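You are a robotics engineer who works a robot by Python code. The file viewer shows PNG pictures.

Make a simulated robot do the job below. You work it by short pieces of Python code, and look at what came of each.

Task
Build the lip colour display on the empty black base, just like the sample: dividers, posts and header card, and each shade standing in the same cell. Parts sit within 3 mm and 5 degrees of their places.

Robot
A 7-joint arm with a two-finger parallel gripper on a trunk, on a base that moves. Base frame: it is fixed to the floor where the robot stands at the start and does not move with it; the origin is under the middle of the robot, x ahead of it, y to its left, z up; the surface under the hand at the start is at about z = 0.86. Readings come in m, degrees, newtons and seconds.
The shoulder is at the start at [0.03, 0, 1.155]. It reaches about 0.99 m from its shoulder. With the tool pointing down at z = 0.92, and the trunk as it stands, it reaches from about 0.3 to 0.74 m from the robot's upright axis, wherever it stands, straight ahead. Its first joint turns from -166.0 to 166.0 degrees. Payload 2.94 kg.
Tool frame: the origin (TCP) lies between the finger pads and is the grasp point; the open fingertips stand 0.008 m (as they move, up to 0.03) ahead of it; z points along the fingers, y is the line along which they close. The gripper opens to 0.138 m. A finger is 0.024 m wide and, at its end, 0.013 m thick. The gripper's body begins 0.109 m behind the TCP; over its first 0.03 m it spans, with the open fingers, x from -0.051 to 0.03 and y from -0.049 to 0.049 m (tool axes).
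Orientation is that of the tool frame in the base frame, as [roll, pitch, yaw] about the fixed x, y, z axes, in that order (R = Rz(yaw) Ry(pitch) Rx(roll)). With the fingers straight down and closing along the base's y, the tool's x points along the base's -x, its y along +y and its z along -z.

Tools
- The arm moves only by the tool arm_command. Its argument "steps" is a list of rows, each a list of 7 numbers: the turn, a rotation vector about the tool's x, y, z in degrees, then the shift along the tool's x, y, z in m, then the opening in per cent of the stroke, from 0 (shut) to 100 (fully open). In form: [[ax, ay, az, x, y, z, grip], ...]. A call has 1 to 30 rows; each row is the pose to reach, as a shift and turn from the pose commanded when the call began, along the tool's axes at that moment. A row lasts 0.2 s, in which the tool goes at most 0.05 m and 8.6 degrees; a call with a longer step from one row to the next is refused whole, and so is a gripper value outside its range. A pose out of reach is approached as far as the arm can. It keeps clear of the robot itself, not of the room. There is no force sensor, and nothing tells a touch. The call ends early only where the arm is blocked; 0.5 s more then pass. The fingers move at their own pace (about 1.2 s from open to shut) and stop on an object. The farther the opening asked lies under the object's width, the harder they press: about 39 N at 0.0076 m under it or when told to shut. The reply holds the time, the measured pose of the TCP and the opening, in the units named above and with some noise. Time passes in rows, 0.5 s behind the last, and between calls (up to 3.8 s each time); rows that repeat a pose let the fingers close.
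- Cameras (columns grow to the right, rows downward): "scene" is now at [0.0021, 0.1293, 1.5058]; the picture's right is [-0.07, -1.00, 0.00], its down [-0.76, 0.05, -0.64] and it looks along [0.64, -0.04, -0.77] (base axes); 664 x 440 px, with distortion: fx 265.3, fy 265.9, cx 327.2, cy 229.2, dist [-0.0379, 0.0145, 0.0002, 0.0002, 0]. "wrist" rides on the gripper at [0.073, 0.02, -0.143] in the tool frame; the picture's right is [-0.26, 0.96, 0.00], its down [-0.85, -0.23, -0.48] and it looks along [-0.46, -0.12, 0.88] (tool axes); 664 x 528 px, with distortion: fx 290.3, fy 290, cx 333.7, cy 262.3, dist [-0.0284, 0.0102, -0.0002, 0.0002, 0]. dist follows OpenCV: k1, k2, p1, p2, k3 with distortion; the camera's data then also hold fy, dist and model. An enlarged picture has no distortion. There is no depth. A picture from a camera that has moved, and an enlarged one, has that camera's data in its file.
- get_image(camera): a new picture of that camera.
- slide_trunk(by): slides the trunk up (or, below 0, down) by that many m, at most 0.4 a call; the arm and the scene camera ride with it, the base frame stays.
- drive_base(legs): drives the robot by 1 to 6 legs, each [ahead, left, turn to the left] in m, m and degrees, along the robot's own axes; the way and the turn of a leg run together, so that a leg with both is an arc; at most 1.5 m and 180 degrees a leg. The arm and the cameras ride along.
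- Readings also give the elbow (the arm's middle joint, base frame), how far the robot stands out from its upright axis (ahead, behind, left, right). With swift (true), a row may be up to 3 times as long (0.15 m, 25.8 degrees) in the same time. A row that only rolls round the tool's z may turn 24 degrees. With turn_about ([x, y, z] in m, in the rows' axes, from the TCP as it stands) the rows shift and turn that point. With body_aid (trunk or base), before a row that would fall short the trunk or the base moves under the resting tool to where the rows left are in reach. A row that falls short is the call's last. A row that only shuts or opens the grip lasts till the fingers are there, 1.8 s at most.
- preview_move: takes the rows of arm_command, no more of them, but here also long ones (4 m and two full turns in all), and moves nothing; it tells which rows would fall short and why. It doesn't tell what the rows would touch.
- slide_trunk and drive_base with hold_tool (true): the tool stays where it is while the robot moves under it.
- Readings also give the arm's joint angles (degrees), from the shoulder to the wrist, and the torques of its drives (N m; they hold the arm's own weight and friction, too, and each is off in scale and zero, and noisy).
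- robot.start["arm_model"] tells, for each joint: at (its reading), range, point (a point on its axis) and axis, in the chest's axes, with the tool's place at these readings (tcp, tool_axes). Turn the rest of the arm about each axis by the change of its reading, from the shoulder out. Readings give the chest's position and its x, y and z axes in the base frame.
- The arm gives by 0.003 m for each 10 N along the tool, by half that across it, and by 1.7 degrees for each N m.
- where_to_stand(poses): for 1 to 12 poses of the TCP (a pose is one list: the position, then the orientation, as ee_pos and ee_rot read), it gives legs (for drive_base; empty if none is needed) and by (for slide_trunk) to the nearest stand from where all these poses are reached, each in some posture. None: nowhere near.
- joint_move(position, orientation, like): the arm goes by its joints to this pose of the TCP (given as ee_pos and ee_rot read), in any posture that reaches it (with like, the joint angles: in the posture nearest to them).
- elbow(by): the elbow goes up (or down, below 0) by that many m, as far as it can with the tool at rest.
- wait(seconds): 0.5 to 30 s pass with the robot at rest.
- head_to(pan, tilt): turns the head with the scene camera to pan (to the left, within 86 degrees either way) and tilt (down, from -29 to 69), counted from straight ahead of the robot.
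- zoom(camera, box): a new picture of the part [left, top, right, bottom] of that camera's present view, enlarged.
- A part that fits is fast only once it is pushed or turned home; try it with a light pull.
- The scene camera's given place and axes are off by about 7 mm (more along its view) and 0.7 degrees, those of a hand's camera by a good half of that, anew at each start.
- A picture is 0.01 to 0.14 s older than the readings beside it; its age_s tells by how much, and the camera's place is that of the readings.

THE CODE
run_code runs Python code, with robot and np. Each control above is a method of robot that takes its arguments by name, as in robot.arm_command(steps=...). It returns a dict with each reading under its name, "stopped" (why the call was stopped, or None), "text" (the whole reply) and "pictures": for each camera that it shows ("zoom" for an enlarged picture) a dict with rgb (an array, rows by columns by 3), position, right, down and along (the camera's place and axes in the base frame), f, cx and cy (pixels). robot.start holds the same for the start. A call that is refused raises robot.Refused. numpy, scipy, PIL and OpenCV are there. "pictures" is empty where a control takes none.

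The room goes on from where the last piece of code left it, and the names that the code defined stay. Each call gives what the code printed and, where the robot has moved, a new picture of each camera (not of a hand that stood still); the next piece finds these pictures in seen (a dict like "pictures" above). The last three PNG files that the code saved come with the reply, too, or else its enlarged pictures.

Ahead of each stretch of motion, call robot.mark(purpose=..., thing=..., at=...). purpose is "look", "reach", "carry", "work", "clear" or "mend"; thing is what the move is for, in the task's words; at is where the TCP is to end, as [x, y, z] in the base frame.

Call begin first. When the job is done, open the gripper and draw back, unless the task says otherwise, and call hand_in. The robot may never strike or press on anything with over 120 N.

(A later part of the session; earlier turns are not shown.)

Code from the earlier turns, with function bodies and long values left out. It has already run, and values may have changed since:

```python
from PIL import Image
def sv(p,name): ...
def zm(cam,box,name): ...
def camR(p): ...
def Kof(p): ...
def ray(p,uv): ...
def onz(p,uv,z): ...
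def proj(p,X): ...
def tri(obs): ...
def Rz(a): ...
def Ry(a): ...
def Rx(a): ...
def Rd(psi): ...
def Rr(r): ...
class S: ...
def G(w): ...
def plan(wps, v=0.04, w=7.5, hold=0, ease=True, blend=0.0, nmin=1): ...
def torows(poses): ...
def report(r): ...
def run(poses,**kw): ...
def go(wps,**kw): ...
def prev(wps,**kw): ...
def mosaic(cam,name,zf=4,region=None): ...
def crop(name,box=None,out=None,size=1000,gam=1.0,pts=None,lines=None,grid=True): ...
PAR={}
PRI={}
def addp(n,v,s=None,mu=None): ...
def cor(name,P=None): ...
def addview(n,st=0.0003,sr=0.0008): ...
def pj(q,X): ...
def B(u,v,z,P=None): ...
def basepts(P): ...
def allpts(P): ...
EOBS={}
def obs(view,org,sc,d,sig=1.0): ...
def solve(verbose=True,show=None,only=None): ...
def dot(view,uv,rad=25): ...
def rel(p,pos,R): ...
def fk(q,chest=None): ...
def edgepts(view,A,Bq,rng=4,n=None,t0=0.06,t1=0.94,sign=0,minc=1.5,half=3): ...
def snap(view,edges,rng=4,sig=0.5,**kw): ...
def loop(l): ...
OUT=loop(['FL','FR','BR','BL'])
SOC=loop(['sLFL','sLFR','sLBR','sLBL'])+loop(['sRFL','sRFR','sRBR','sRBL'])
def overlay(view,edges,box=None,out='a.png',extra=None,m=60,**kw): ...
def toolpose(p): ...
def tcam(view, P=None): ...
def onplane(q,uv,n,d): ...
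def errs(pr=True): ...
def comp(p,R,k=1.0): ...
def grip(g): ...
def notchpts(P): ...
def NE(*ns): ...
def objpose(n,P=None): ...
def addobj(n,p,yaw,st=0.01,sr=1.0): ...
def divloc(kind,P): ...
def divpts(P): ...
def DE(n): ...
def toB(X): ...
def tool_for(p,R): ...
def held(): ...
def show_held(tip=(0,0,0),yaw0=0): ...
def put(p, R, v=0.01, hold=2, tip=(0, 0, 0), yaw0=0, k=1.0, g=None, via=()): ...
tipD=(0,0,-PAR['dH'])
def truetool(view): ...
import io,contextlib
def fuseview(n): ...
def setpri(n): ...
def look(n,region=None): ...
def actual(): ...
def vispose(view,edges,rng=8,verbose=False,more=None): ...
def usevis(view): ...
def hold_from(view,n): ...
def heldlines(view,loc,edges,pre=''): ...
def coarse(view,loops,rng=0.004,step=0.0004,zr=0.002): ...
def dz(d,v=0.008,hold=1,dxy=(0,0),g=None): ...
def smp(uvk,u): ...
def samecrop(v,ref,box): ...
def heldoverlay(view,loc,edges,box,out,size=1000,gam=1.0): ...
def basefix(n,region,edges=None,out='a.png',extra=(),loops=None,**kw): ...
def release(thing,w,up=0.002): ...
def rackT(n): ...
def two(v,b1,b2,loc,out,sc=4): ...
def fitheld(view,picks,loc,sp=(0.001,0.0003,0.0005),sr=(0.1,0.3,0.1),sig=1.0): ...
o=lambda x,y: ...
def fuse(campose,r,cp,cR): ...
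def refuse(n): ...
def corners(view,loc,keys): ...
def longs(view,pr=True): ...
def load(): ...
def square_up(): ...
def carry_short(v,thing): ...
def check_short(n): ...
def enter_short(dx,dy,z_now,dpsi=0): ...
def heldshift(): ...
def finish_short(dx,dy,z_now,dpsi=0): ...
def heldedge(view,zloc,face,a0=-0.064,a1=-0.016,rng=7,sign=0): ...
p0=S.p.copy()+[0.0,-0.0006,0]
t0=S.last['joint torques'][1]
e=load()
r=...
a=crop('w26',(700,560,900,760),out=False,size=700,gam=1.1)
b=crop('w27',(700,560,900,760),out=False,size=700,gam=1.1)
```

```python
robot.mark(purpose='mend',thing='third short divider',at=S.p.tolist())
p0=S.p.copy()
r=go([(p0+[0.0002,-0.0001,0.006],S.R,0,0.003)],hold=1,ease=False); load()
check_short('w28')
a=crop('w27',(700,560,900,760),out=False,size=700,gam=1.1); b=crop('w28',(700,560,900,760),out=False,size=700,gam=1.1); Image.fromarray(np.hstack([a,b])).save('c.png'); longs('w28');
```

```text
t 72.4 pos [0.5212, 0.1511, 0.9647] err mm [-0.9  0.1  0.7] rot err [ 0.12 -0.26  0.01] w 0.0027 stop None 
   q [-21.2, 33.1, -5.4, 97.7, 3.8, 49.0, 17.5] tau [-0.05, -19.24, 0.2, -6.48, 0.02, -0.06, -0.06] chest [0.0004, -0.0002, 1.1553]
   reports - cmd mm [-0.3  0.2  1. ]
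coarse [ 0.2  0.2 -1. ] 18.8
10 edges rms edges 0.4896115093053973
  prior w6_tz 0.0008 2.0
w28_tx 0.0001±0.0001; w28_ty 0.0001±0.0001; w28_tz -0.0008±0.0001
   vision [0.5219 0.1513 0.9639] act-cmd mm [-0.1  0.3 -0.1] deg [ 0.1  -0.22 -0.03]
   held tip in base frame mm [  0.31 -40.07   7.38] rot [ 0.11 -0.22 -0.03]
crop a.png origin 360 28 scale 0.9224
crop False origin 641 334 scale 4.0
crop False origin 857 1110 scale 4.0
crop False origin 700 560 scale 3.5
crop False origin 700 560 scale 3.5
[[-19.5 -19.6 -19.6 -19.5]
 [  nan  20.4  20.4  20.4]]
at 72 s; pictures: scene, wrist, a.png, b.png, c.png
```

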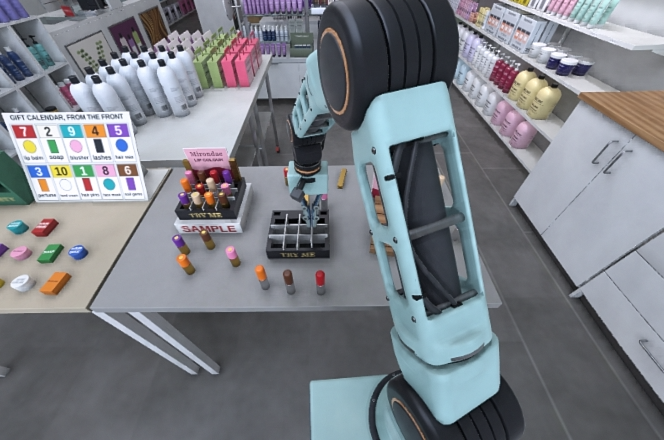

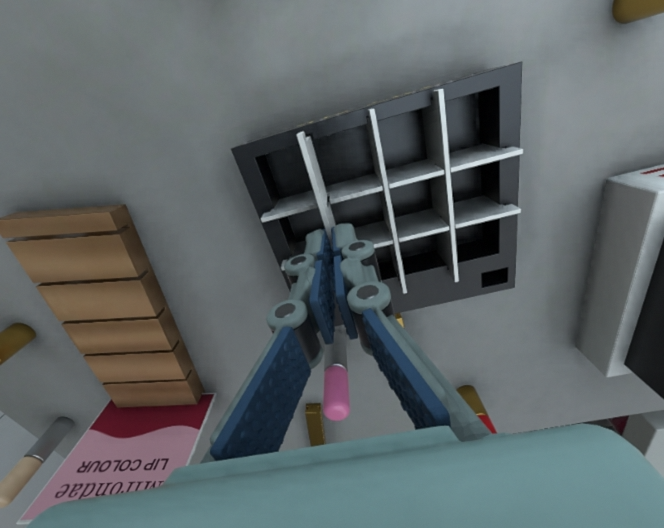

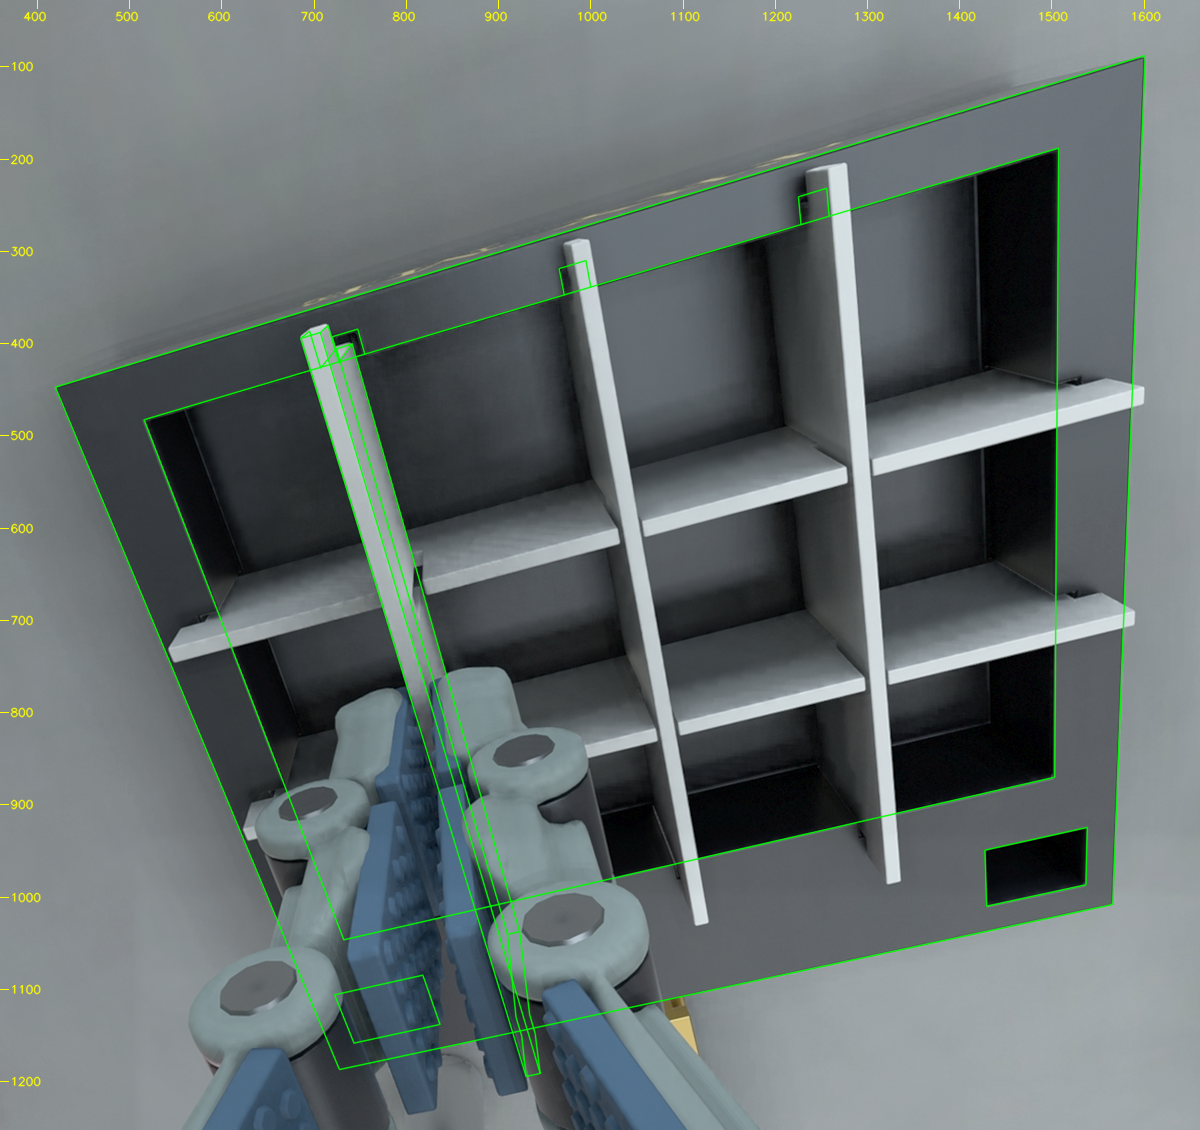

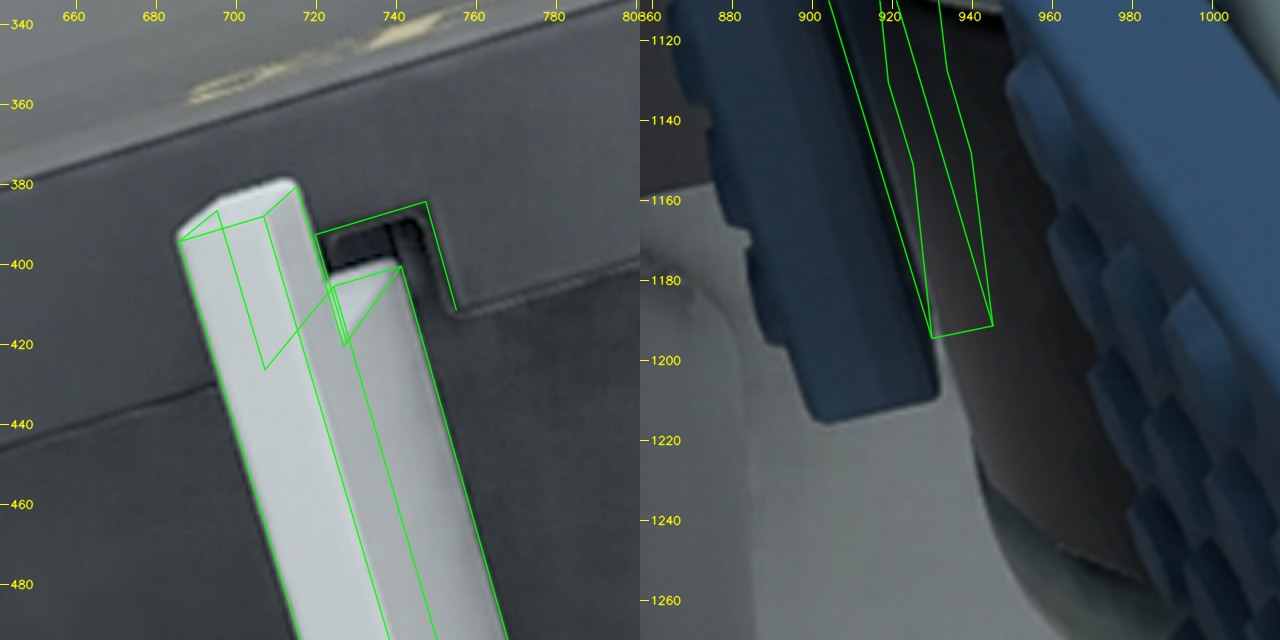

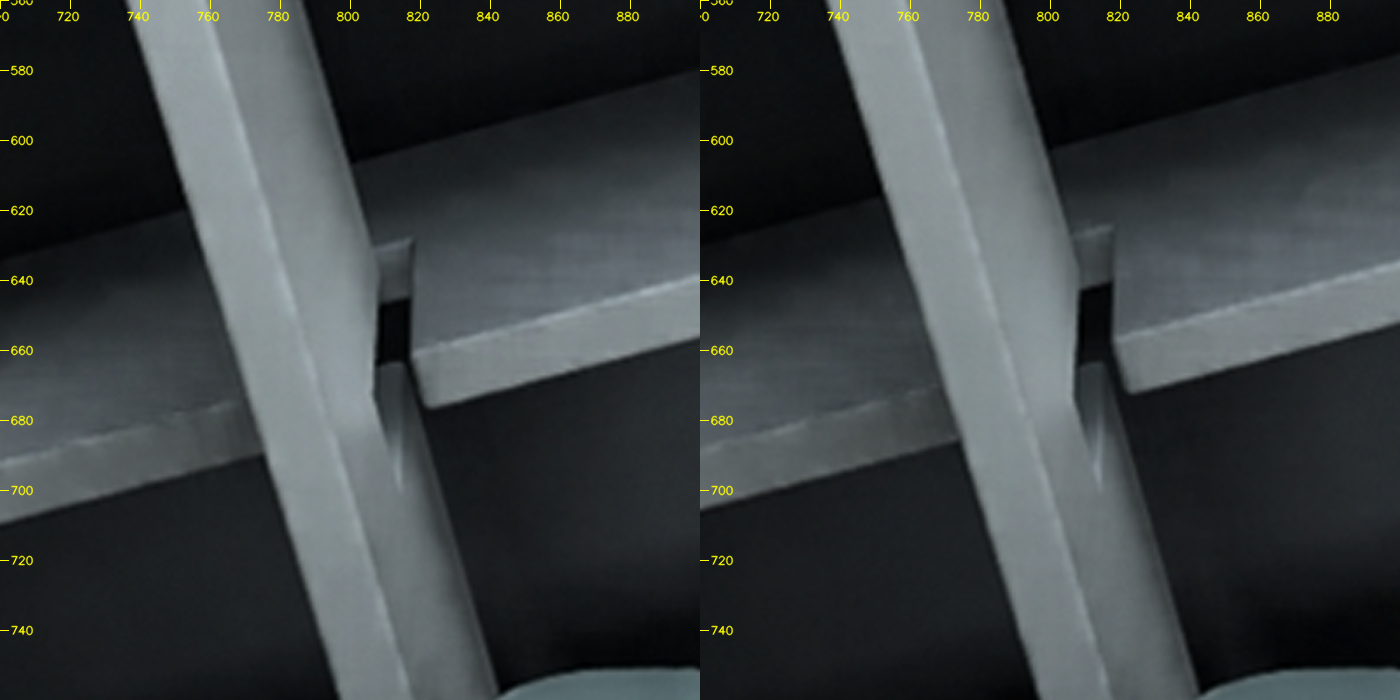

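```python
p0=S.p.copy()
r=go([(p0+[0,0,-0.006],S.R,0,0.002)],hold=1,ease=False); load()
check_short('w29')
```

```text
t 73.5 pos [0.5223, 0.1509, 0.9624] err mm [ 0.2 -0.1  4.4] rot err [ 0.14 -0.06  0.11] w 0.0027 stop None 
   q [-21.0, 33.7, -5.3, 97.2, 4.0, 49.2, 17.3] tau [0.05, -15.14, 0.59, -3.98, 0.0, -0.44, -0.06] chest [-0.002, 0.0012, 1.1551]
   reports - cmd mm [-0.  -0.3  4.8]
coarse [ 0.2  0.6 -1. ] 17.8
10 edges rms edges 0.5570240632417883
  prior w6_tz 0.0008 2.0
w29_tx 0.0003±0.0001; w29_ty 0.0006±0.0001; w29_tz -0.0011±0.0001
   vision [0.5223 0.1513 0.9617] act-cmd mm [0.3 0.3 3.7] deg [ 0.15  0.08 -0.04]
   held tip in base frame mm [  0.39 -39.99   5.2 ] rot [ 0.14  0.09 -0.04]
crop a.png origin 355 26 scale 0.9139
crop False origin 641 334 scale 4.0
crop False origin 857 1110 scale 4.0
at 74 s; pictures: scene, wrist, a.png, b.png
```

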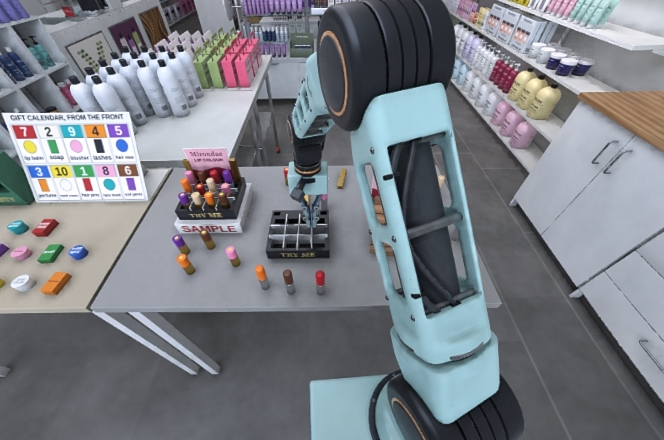

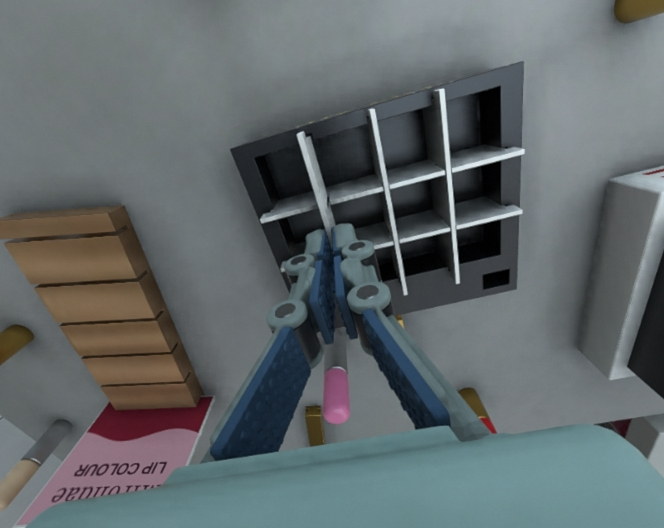

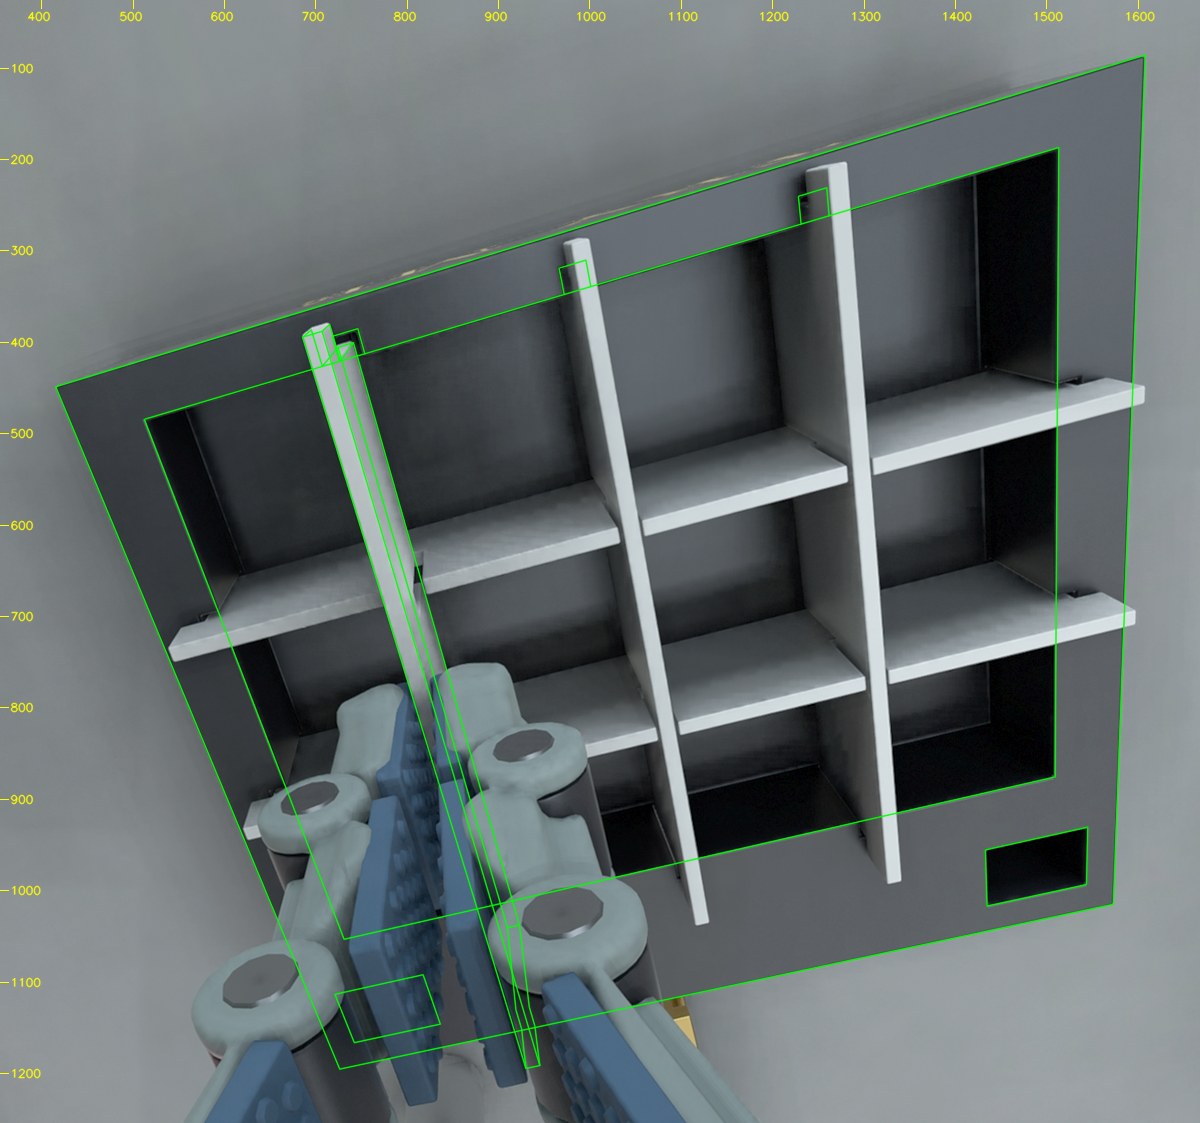

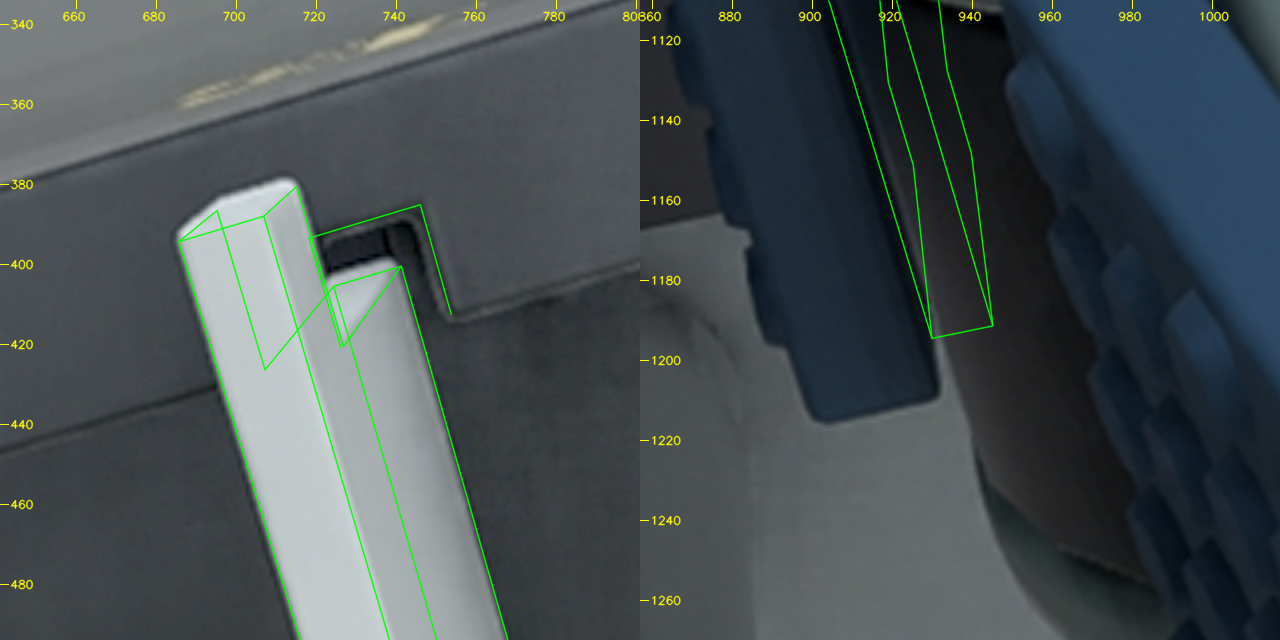

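```python
mosaic('scene','s29',zf=6,region=(245,190,355,263))
def scenefix(n,edges=None):
    addview(n,0.002,0.002)
    with contextlib.redirect_stdout(io.StringIO()):
        E=edges or (OUT+[('bFL','bFR')]+SOC)
        snap(n,E,rng=7); solve(False,only=lambda k:k.startswith(n+'_')); snap(n,E,rng=3); solve(False,only=lambda k:k.startswith(n+'_'))
    for k in [k for k in EOBS if k[0]==n]: del EOBS[k]
    for a in 'xyz': PRI[n+'_t'+a]=(PAR[n+'_t'+a],0.001); PRI[n+'_r'+a]=(PAR[n+'_r'+a],0.001)
scenefix('s29')
S.hp[1]=0; S.hp[2]=0.0188
o2=lambda x,y:np.array([641,334])+np.array([x,y])/4
fitheld('w29',dict(RBt=o2(175,233),RFe=o2(296,176),RFb=o2(398,255),RFi=o2(347,335)),divloc('S',PAR),sp=(0.001,0.0001,0.003),sr=(0.1,1.0,0.05))
usevis('w29'); show_held(tipD,-90); corners('w29',divloc('S',PAR),['RBb','RFb','LBb','LFb'])
L=heldlines('w29',divloc('S',PAR),DE(''))
overlay('s29',OUT+L,box=(330,100,510,380),size=1260,out='c.png')
q=tcam('w29'); c=pj(q,S.hp+S.hR@[0,-0.062,-0.02]); overlay('w29',L+NE('F2'),box=(*(c-80),*(c+80)),gam=.6,size=800,out='b.png');
```

```text
held [ 0.41  0.04 18.86] changed [0.01 0.04 0.06] [-0.04  0.11  0.01] res [ 1.4 -0.2 -0.3  0.5 -0.2  0.1 -1.6 -0.3]
   vision [0.5223 0.1513 0.9617] act-cmd mm [0.3 0.3 3.7] deg [ 0.15  0.08 -0.04]
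   held tip in base frame mm [  0.32 -40.46   0.13] rot [ 0.18  0.2  -0.05]
   RBb [-61.3 -41.8   0.2]
   RFb [-61.3 -39.    0.2]
   LBb [ 62.  -41.9  -0.2]
   LFb [ 62.  -39.1  -0.2]
crop c.png origin 330 100 scale 4.5
crop b.png origin 641 331 scale 5.0
at 74 s; pictures: c.png, b.png
```

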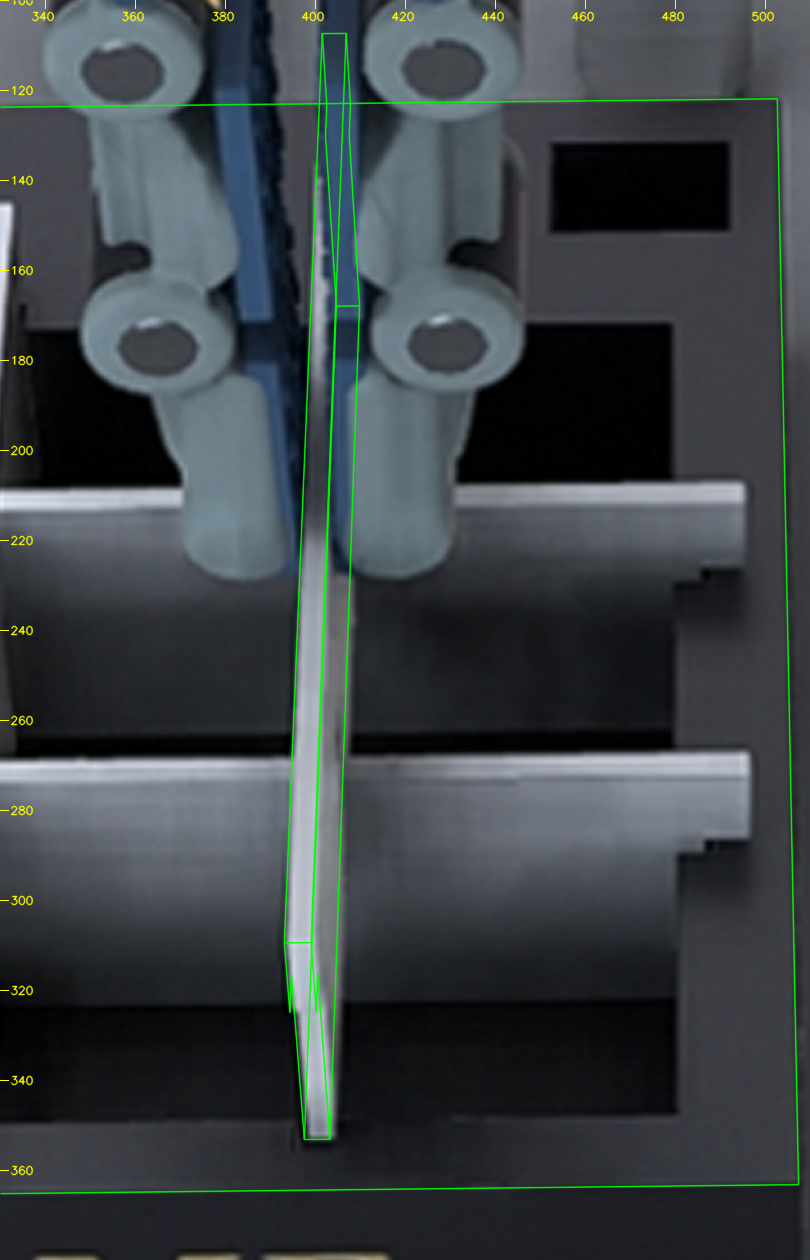

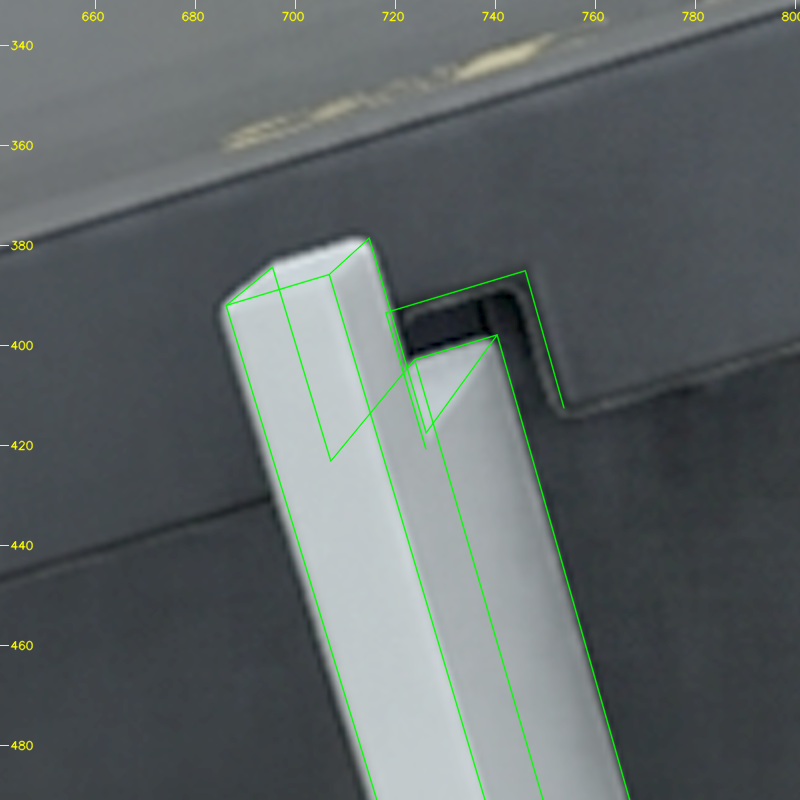

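```python
p0=S.p.copy()
r=go([(p0+[-0.0001,0.0001,0.0033],S.R,0,0.003),(p0+[-0.0002,0.0005,0.0033],S.R,0,0.0004),(p0+[-0.0002,0.0005,-0.0005],S.R,0,0.002)],hold=1,ease=False); load()
check_short('w30')
```

```text
t 74.8 pos [0.5223, 0.1509, 0.9624] err mm [ 0.4 -0.6  4.9] rot err [ 0.14 -0.06  0.11] w 0.0027 stop None 
   q [-21.0, 33.7, -5.3, 97.2, 4.0, 49.2, 17.3] tau [0.01, -14.84, 0.59, -4.01, 0.0, -0.38, -0.05] chest [-0.002, 0.0012, 1.155]
   reports - cmd mm [ 0.2 -0.7  5.3]
coarse [ 0.2  0.6 -1. ] 18.0
10 edges rms edges 0.6175042903359255
  prior w6_tz 0.0008 2.0
  prior w29_tz -0.0011 -2.8
w30_tx 0.0003±0.0001; w30_ty 0.0006±0.0001; w30_tz -0.0011±0.0001
   vision [0.5223 0.1513 0.9617] act-cmd mm [ 0.4 -0.2  4.2] deg [ 0.15  0.08 -0.04]
   held tip in base frame mm [  0.31 -40.45   0.14] rot [ 0.18  0.19 -0.05]
crop a.png origin 355 26 scale 0.9139
crop False origin 641 331 scale 4.0
crop False origin 851 1091 scale 4.0
at 75 s; pictures: scene, wrist, a.png, b.png
```

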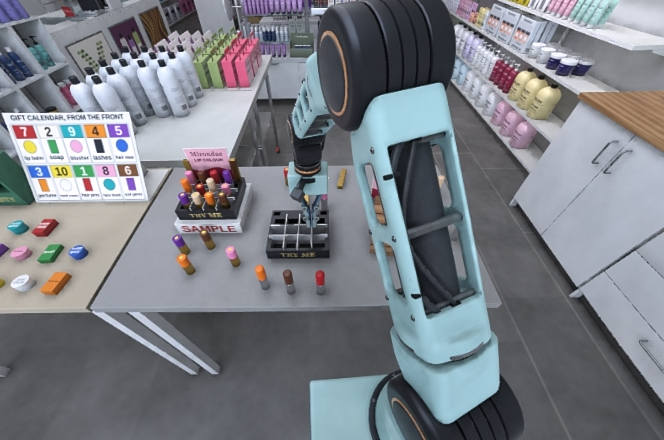

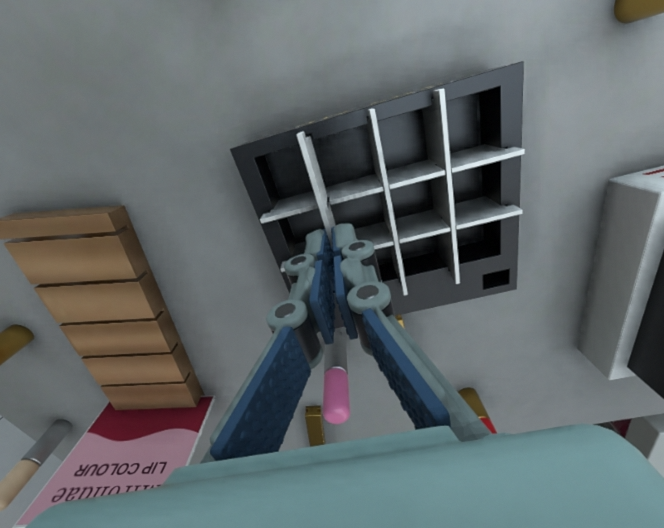

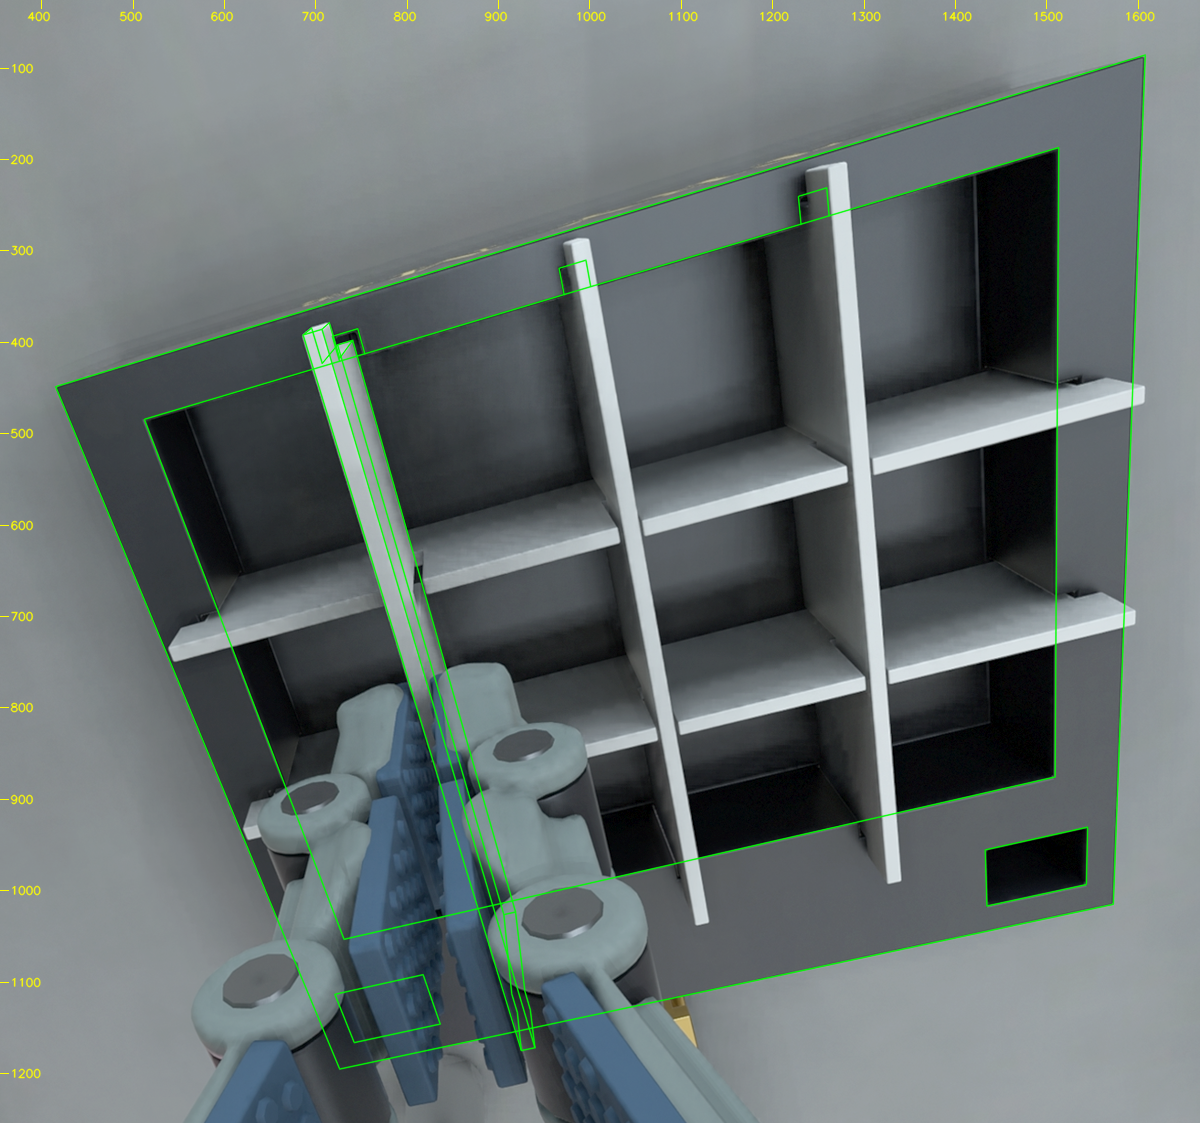

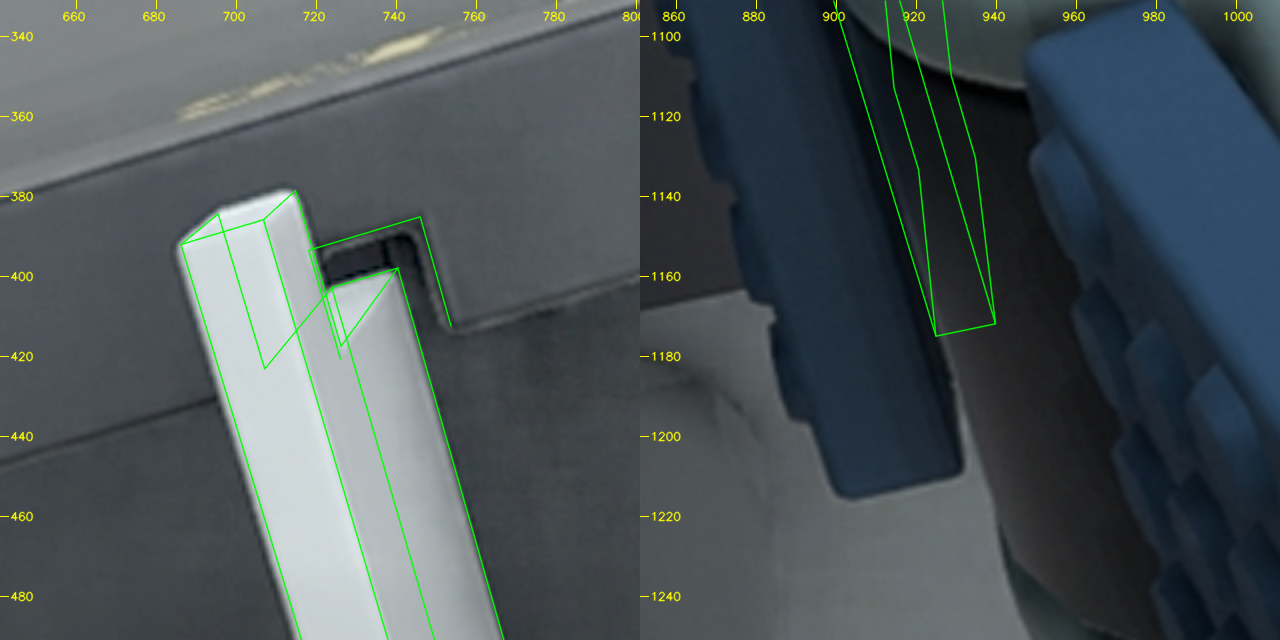

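```python
p0=S.p.copy()
r=go([(p0+[0,0,0.0055],S.R,0,0.003)],hold=1,ease=False); load()
check_short('w31')
```

```text
t 75.7 pos [0.5214, 0.1514, 0.9637] err mm [-0.5 -0.1  0.7] rot err [ 0.12 -0.26 -0.09] w 0.0027 stop None 
   q [-21.2, 33.2, -5.4, 97.6, 3.8, 48.9, 17.5] tau [0.62, -19.63, 0.42, -6.34, 0.13, -0.07, -0.13] chest [0.0006, 0.0004, 1.1557]
   reports - cmd mm [-0.1  0.2  0.5]
coarse [0.6 0.2 0. ] 18.2
10 edges rms edges 0.6361739797863488
  prior w6_tz 0.0008 2.0
  prior w29_tz -0.0011 -2.8
  prior w30_tz -0.0011 -2.7
w31_tx 0.0005±0.0001; w31_ty 0.0003±0.0001; w31_tz -0.0001±0.0001
   vision [0.5223 0.1519 0.9633] act-cmd mm [0.4 0.4 0.2] deg [ 0.08 -0.22 -0.02]
   held tip in base frame mm [  0.56 -39.94   1.67] rot [ 0.13 -0.11 -0.03]
crop a.png origin 354 26 scale 0.9195
crop False origin 641 331 scale 4.0
crop False origin 851 1091 scale 4.0
at 76 s; pictures: scene, wrist, a.png, b.png
```

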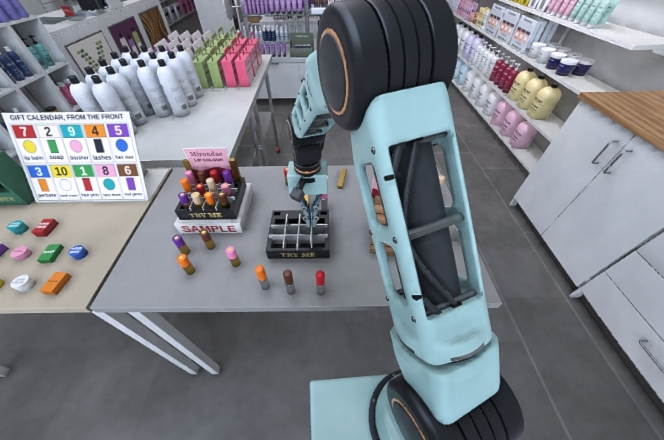

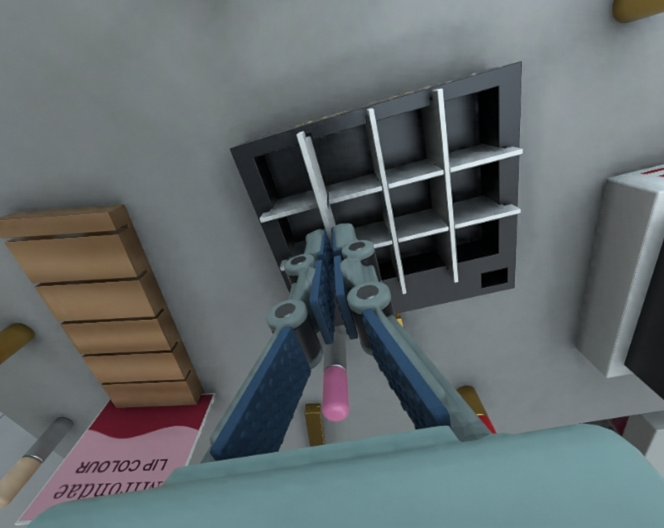

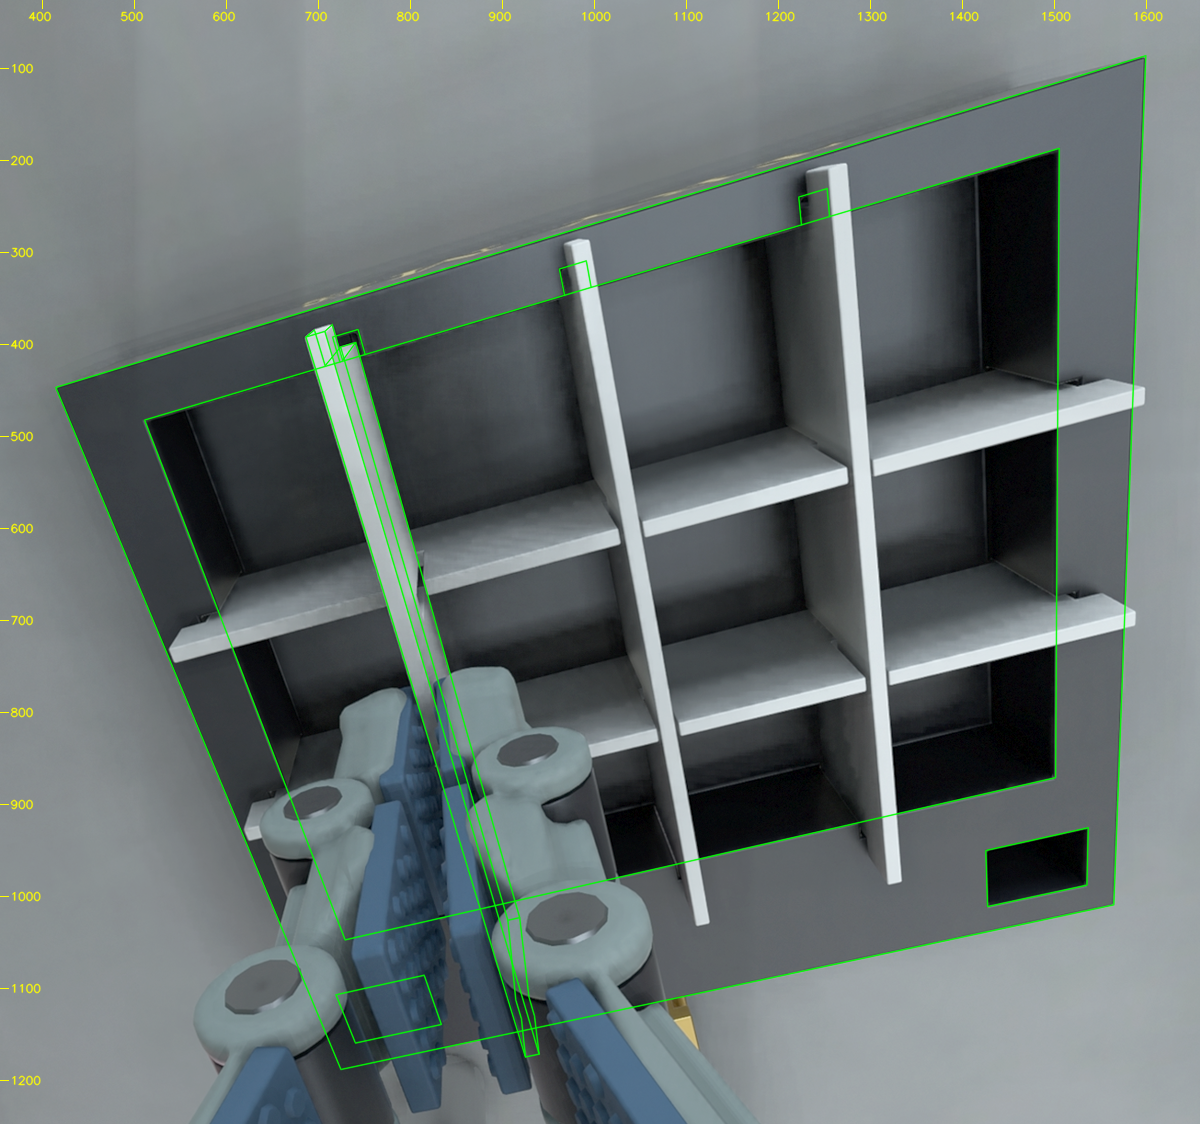

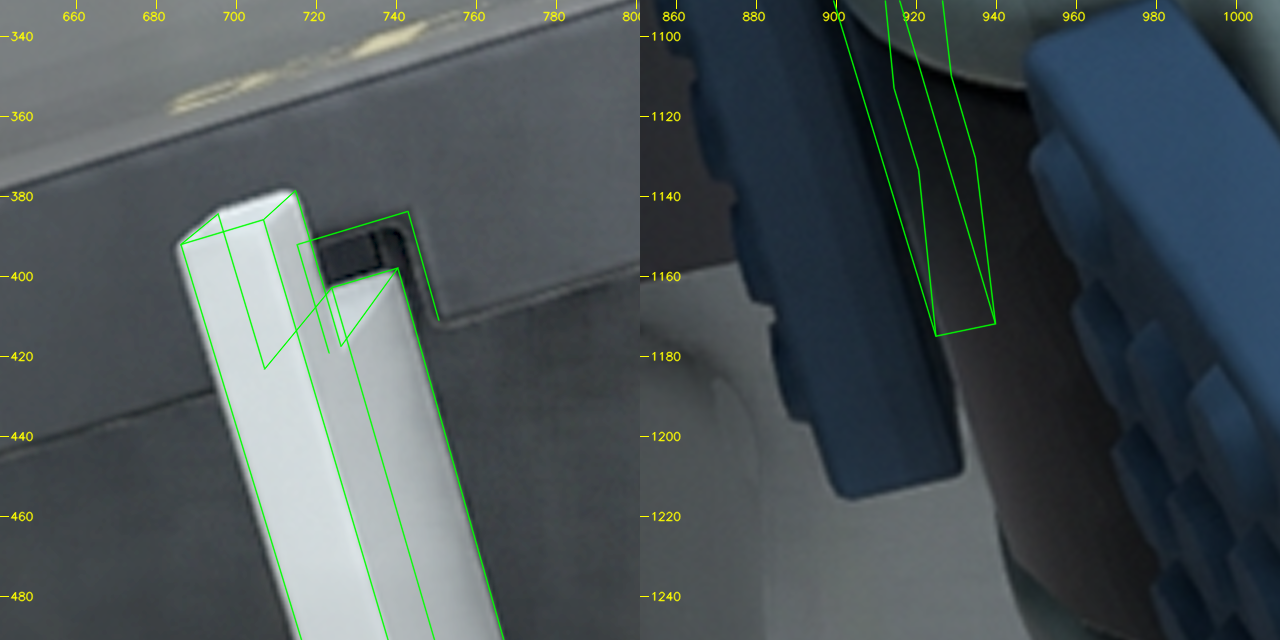

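```python
robot.mark(purpose='carry',thing='third short divider',at=[*S.p[:2],0.934])
p0=S.p.copy()+[-0.0005,0,0]; t0=S.last['joint torques'][1]
r=go([(p0+[0,0,-0.0003],S.R,0,0.001),(p0+[0,0,-0.0057],S.R,0,0.002)],hold=1,ease=False); e=load()
if e<2 and r['joint torques'][1]-t0<2.5: finish_short(0.0002,0,-0.004)
check_short('w32')
mosaic('scene','s32',zf=6,region=(245,190,355,263)); crop('s32',out='c.png',size=1100,gam=.8);
```

```text
t 77.0 pos [0.521, 0.1528, 0.9587] err mm [-0.4  1.3  1.4] rot err [ 0.12 -0.26 -0.09] w 0.0027 stop None 
   q [-21.2, 33.7, -5.3, 97.9, 3.9, 48.2, 17.5] tau [-0.02, -19.82, 0.28, -6.0, 0.04, -0.12, -0.05] chest [0.0007, 0.0004, 1.1558]
   reports - cmd mm [0.1 1.2 0.8]
t 78.5 pos [0.5217, 0.1514, 0.9502] err mm [ 0.1 -0.1  0.9] rot err [ 0.12 -0.26 -0.09] w 0.0027 stop None 
   q [-21.1, 34.5, -5.2, 98.2, 4.0, 47.1, 17.4] tau [0.18, -18.89, 0.15, -6.46, -0.01, -0.05, -0.06] chest [0.0006, 0.0004, 1.1558]
   reports - cmd mm [ 0.7 -0.2  0.4]
t 79.9 pos [0.5202, 0.152, 0.9341] err mm [-1.4  0.5  2. ] rot err [-0.06  0.05  0.01] w 0.0027 stop None 
   q [-21.0, 36.3, -5.0, 98.1, 4.1, 45.7, 17.3] tau [-0.03, -17.14, 0.47, -5.22, 0.1, -0.14, -0.05] chest [0.0002, 0.0003, 1.1559]
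   reports - cmd mm [-0.9  0.7  2. ]
coarse [1.4 0.2 0. ] 17.6
10 edges rms edges 0.8206952957625494
  bigE ('w32', 'iBL', 'iFL') [-1.3482  0.298 ]
  prior w6_tz 0.0008 2.0
  prior w29_tz -0.0011 -2.8
  prior w30_tz -0.0011 -2.7
w32_tx 0.0013±0.0001; w32_ty 0.0001±0.0001; w32_tz -0.0004±0.0001
   vision [0.5219 0.1522 0.9338] act-cmd mm [0.3 0.8 1.7] deg [ 0.06  0.03 -0.03]
   held tip in base frame mm [ -0.1  -39.62 -27.79] rot [ 0.09  0.14 -0.04]
crop a.png origin 288 -2 scale 0.7947
crop False origin 641 331 scale 4.0
crop False origin 851 1091 scale 4.0
crop c.png origin 0 0 scale 1.6517
at 80 s; pictures: scene, wrist, a.png, b.png, c.png
```

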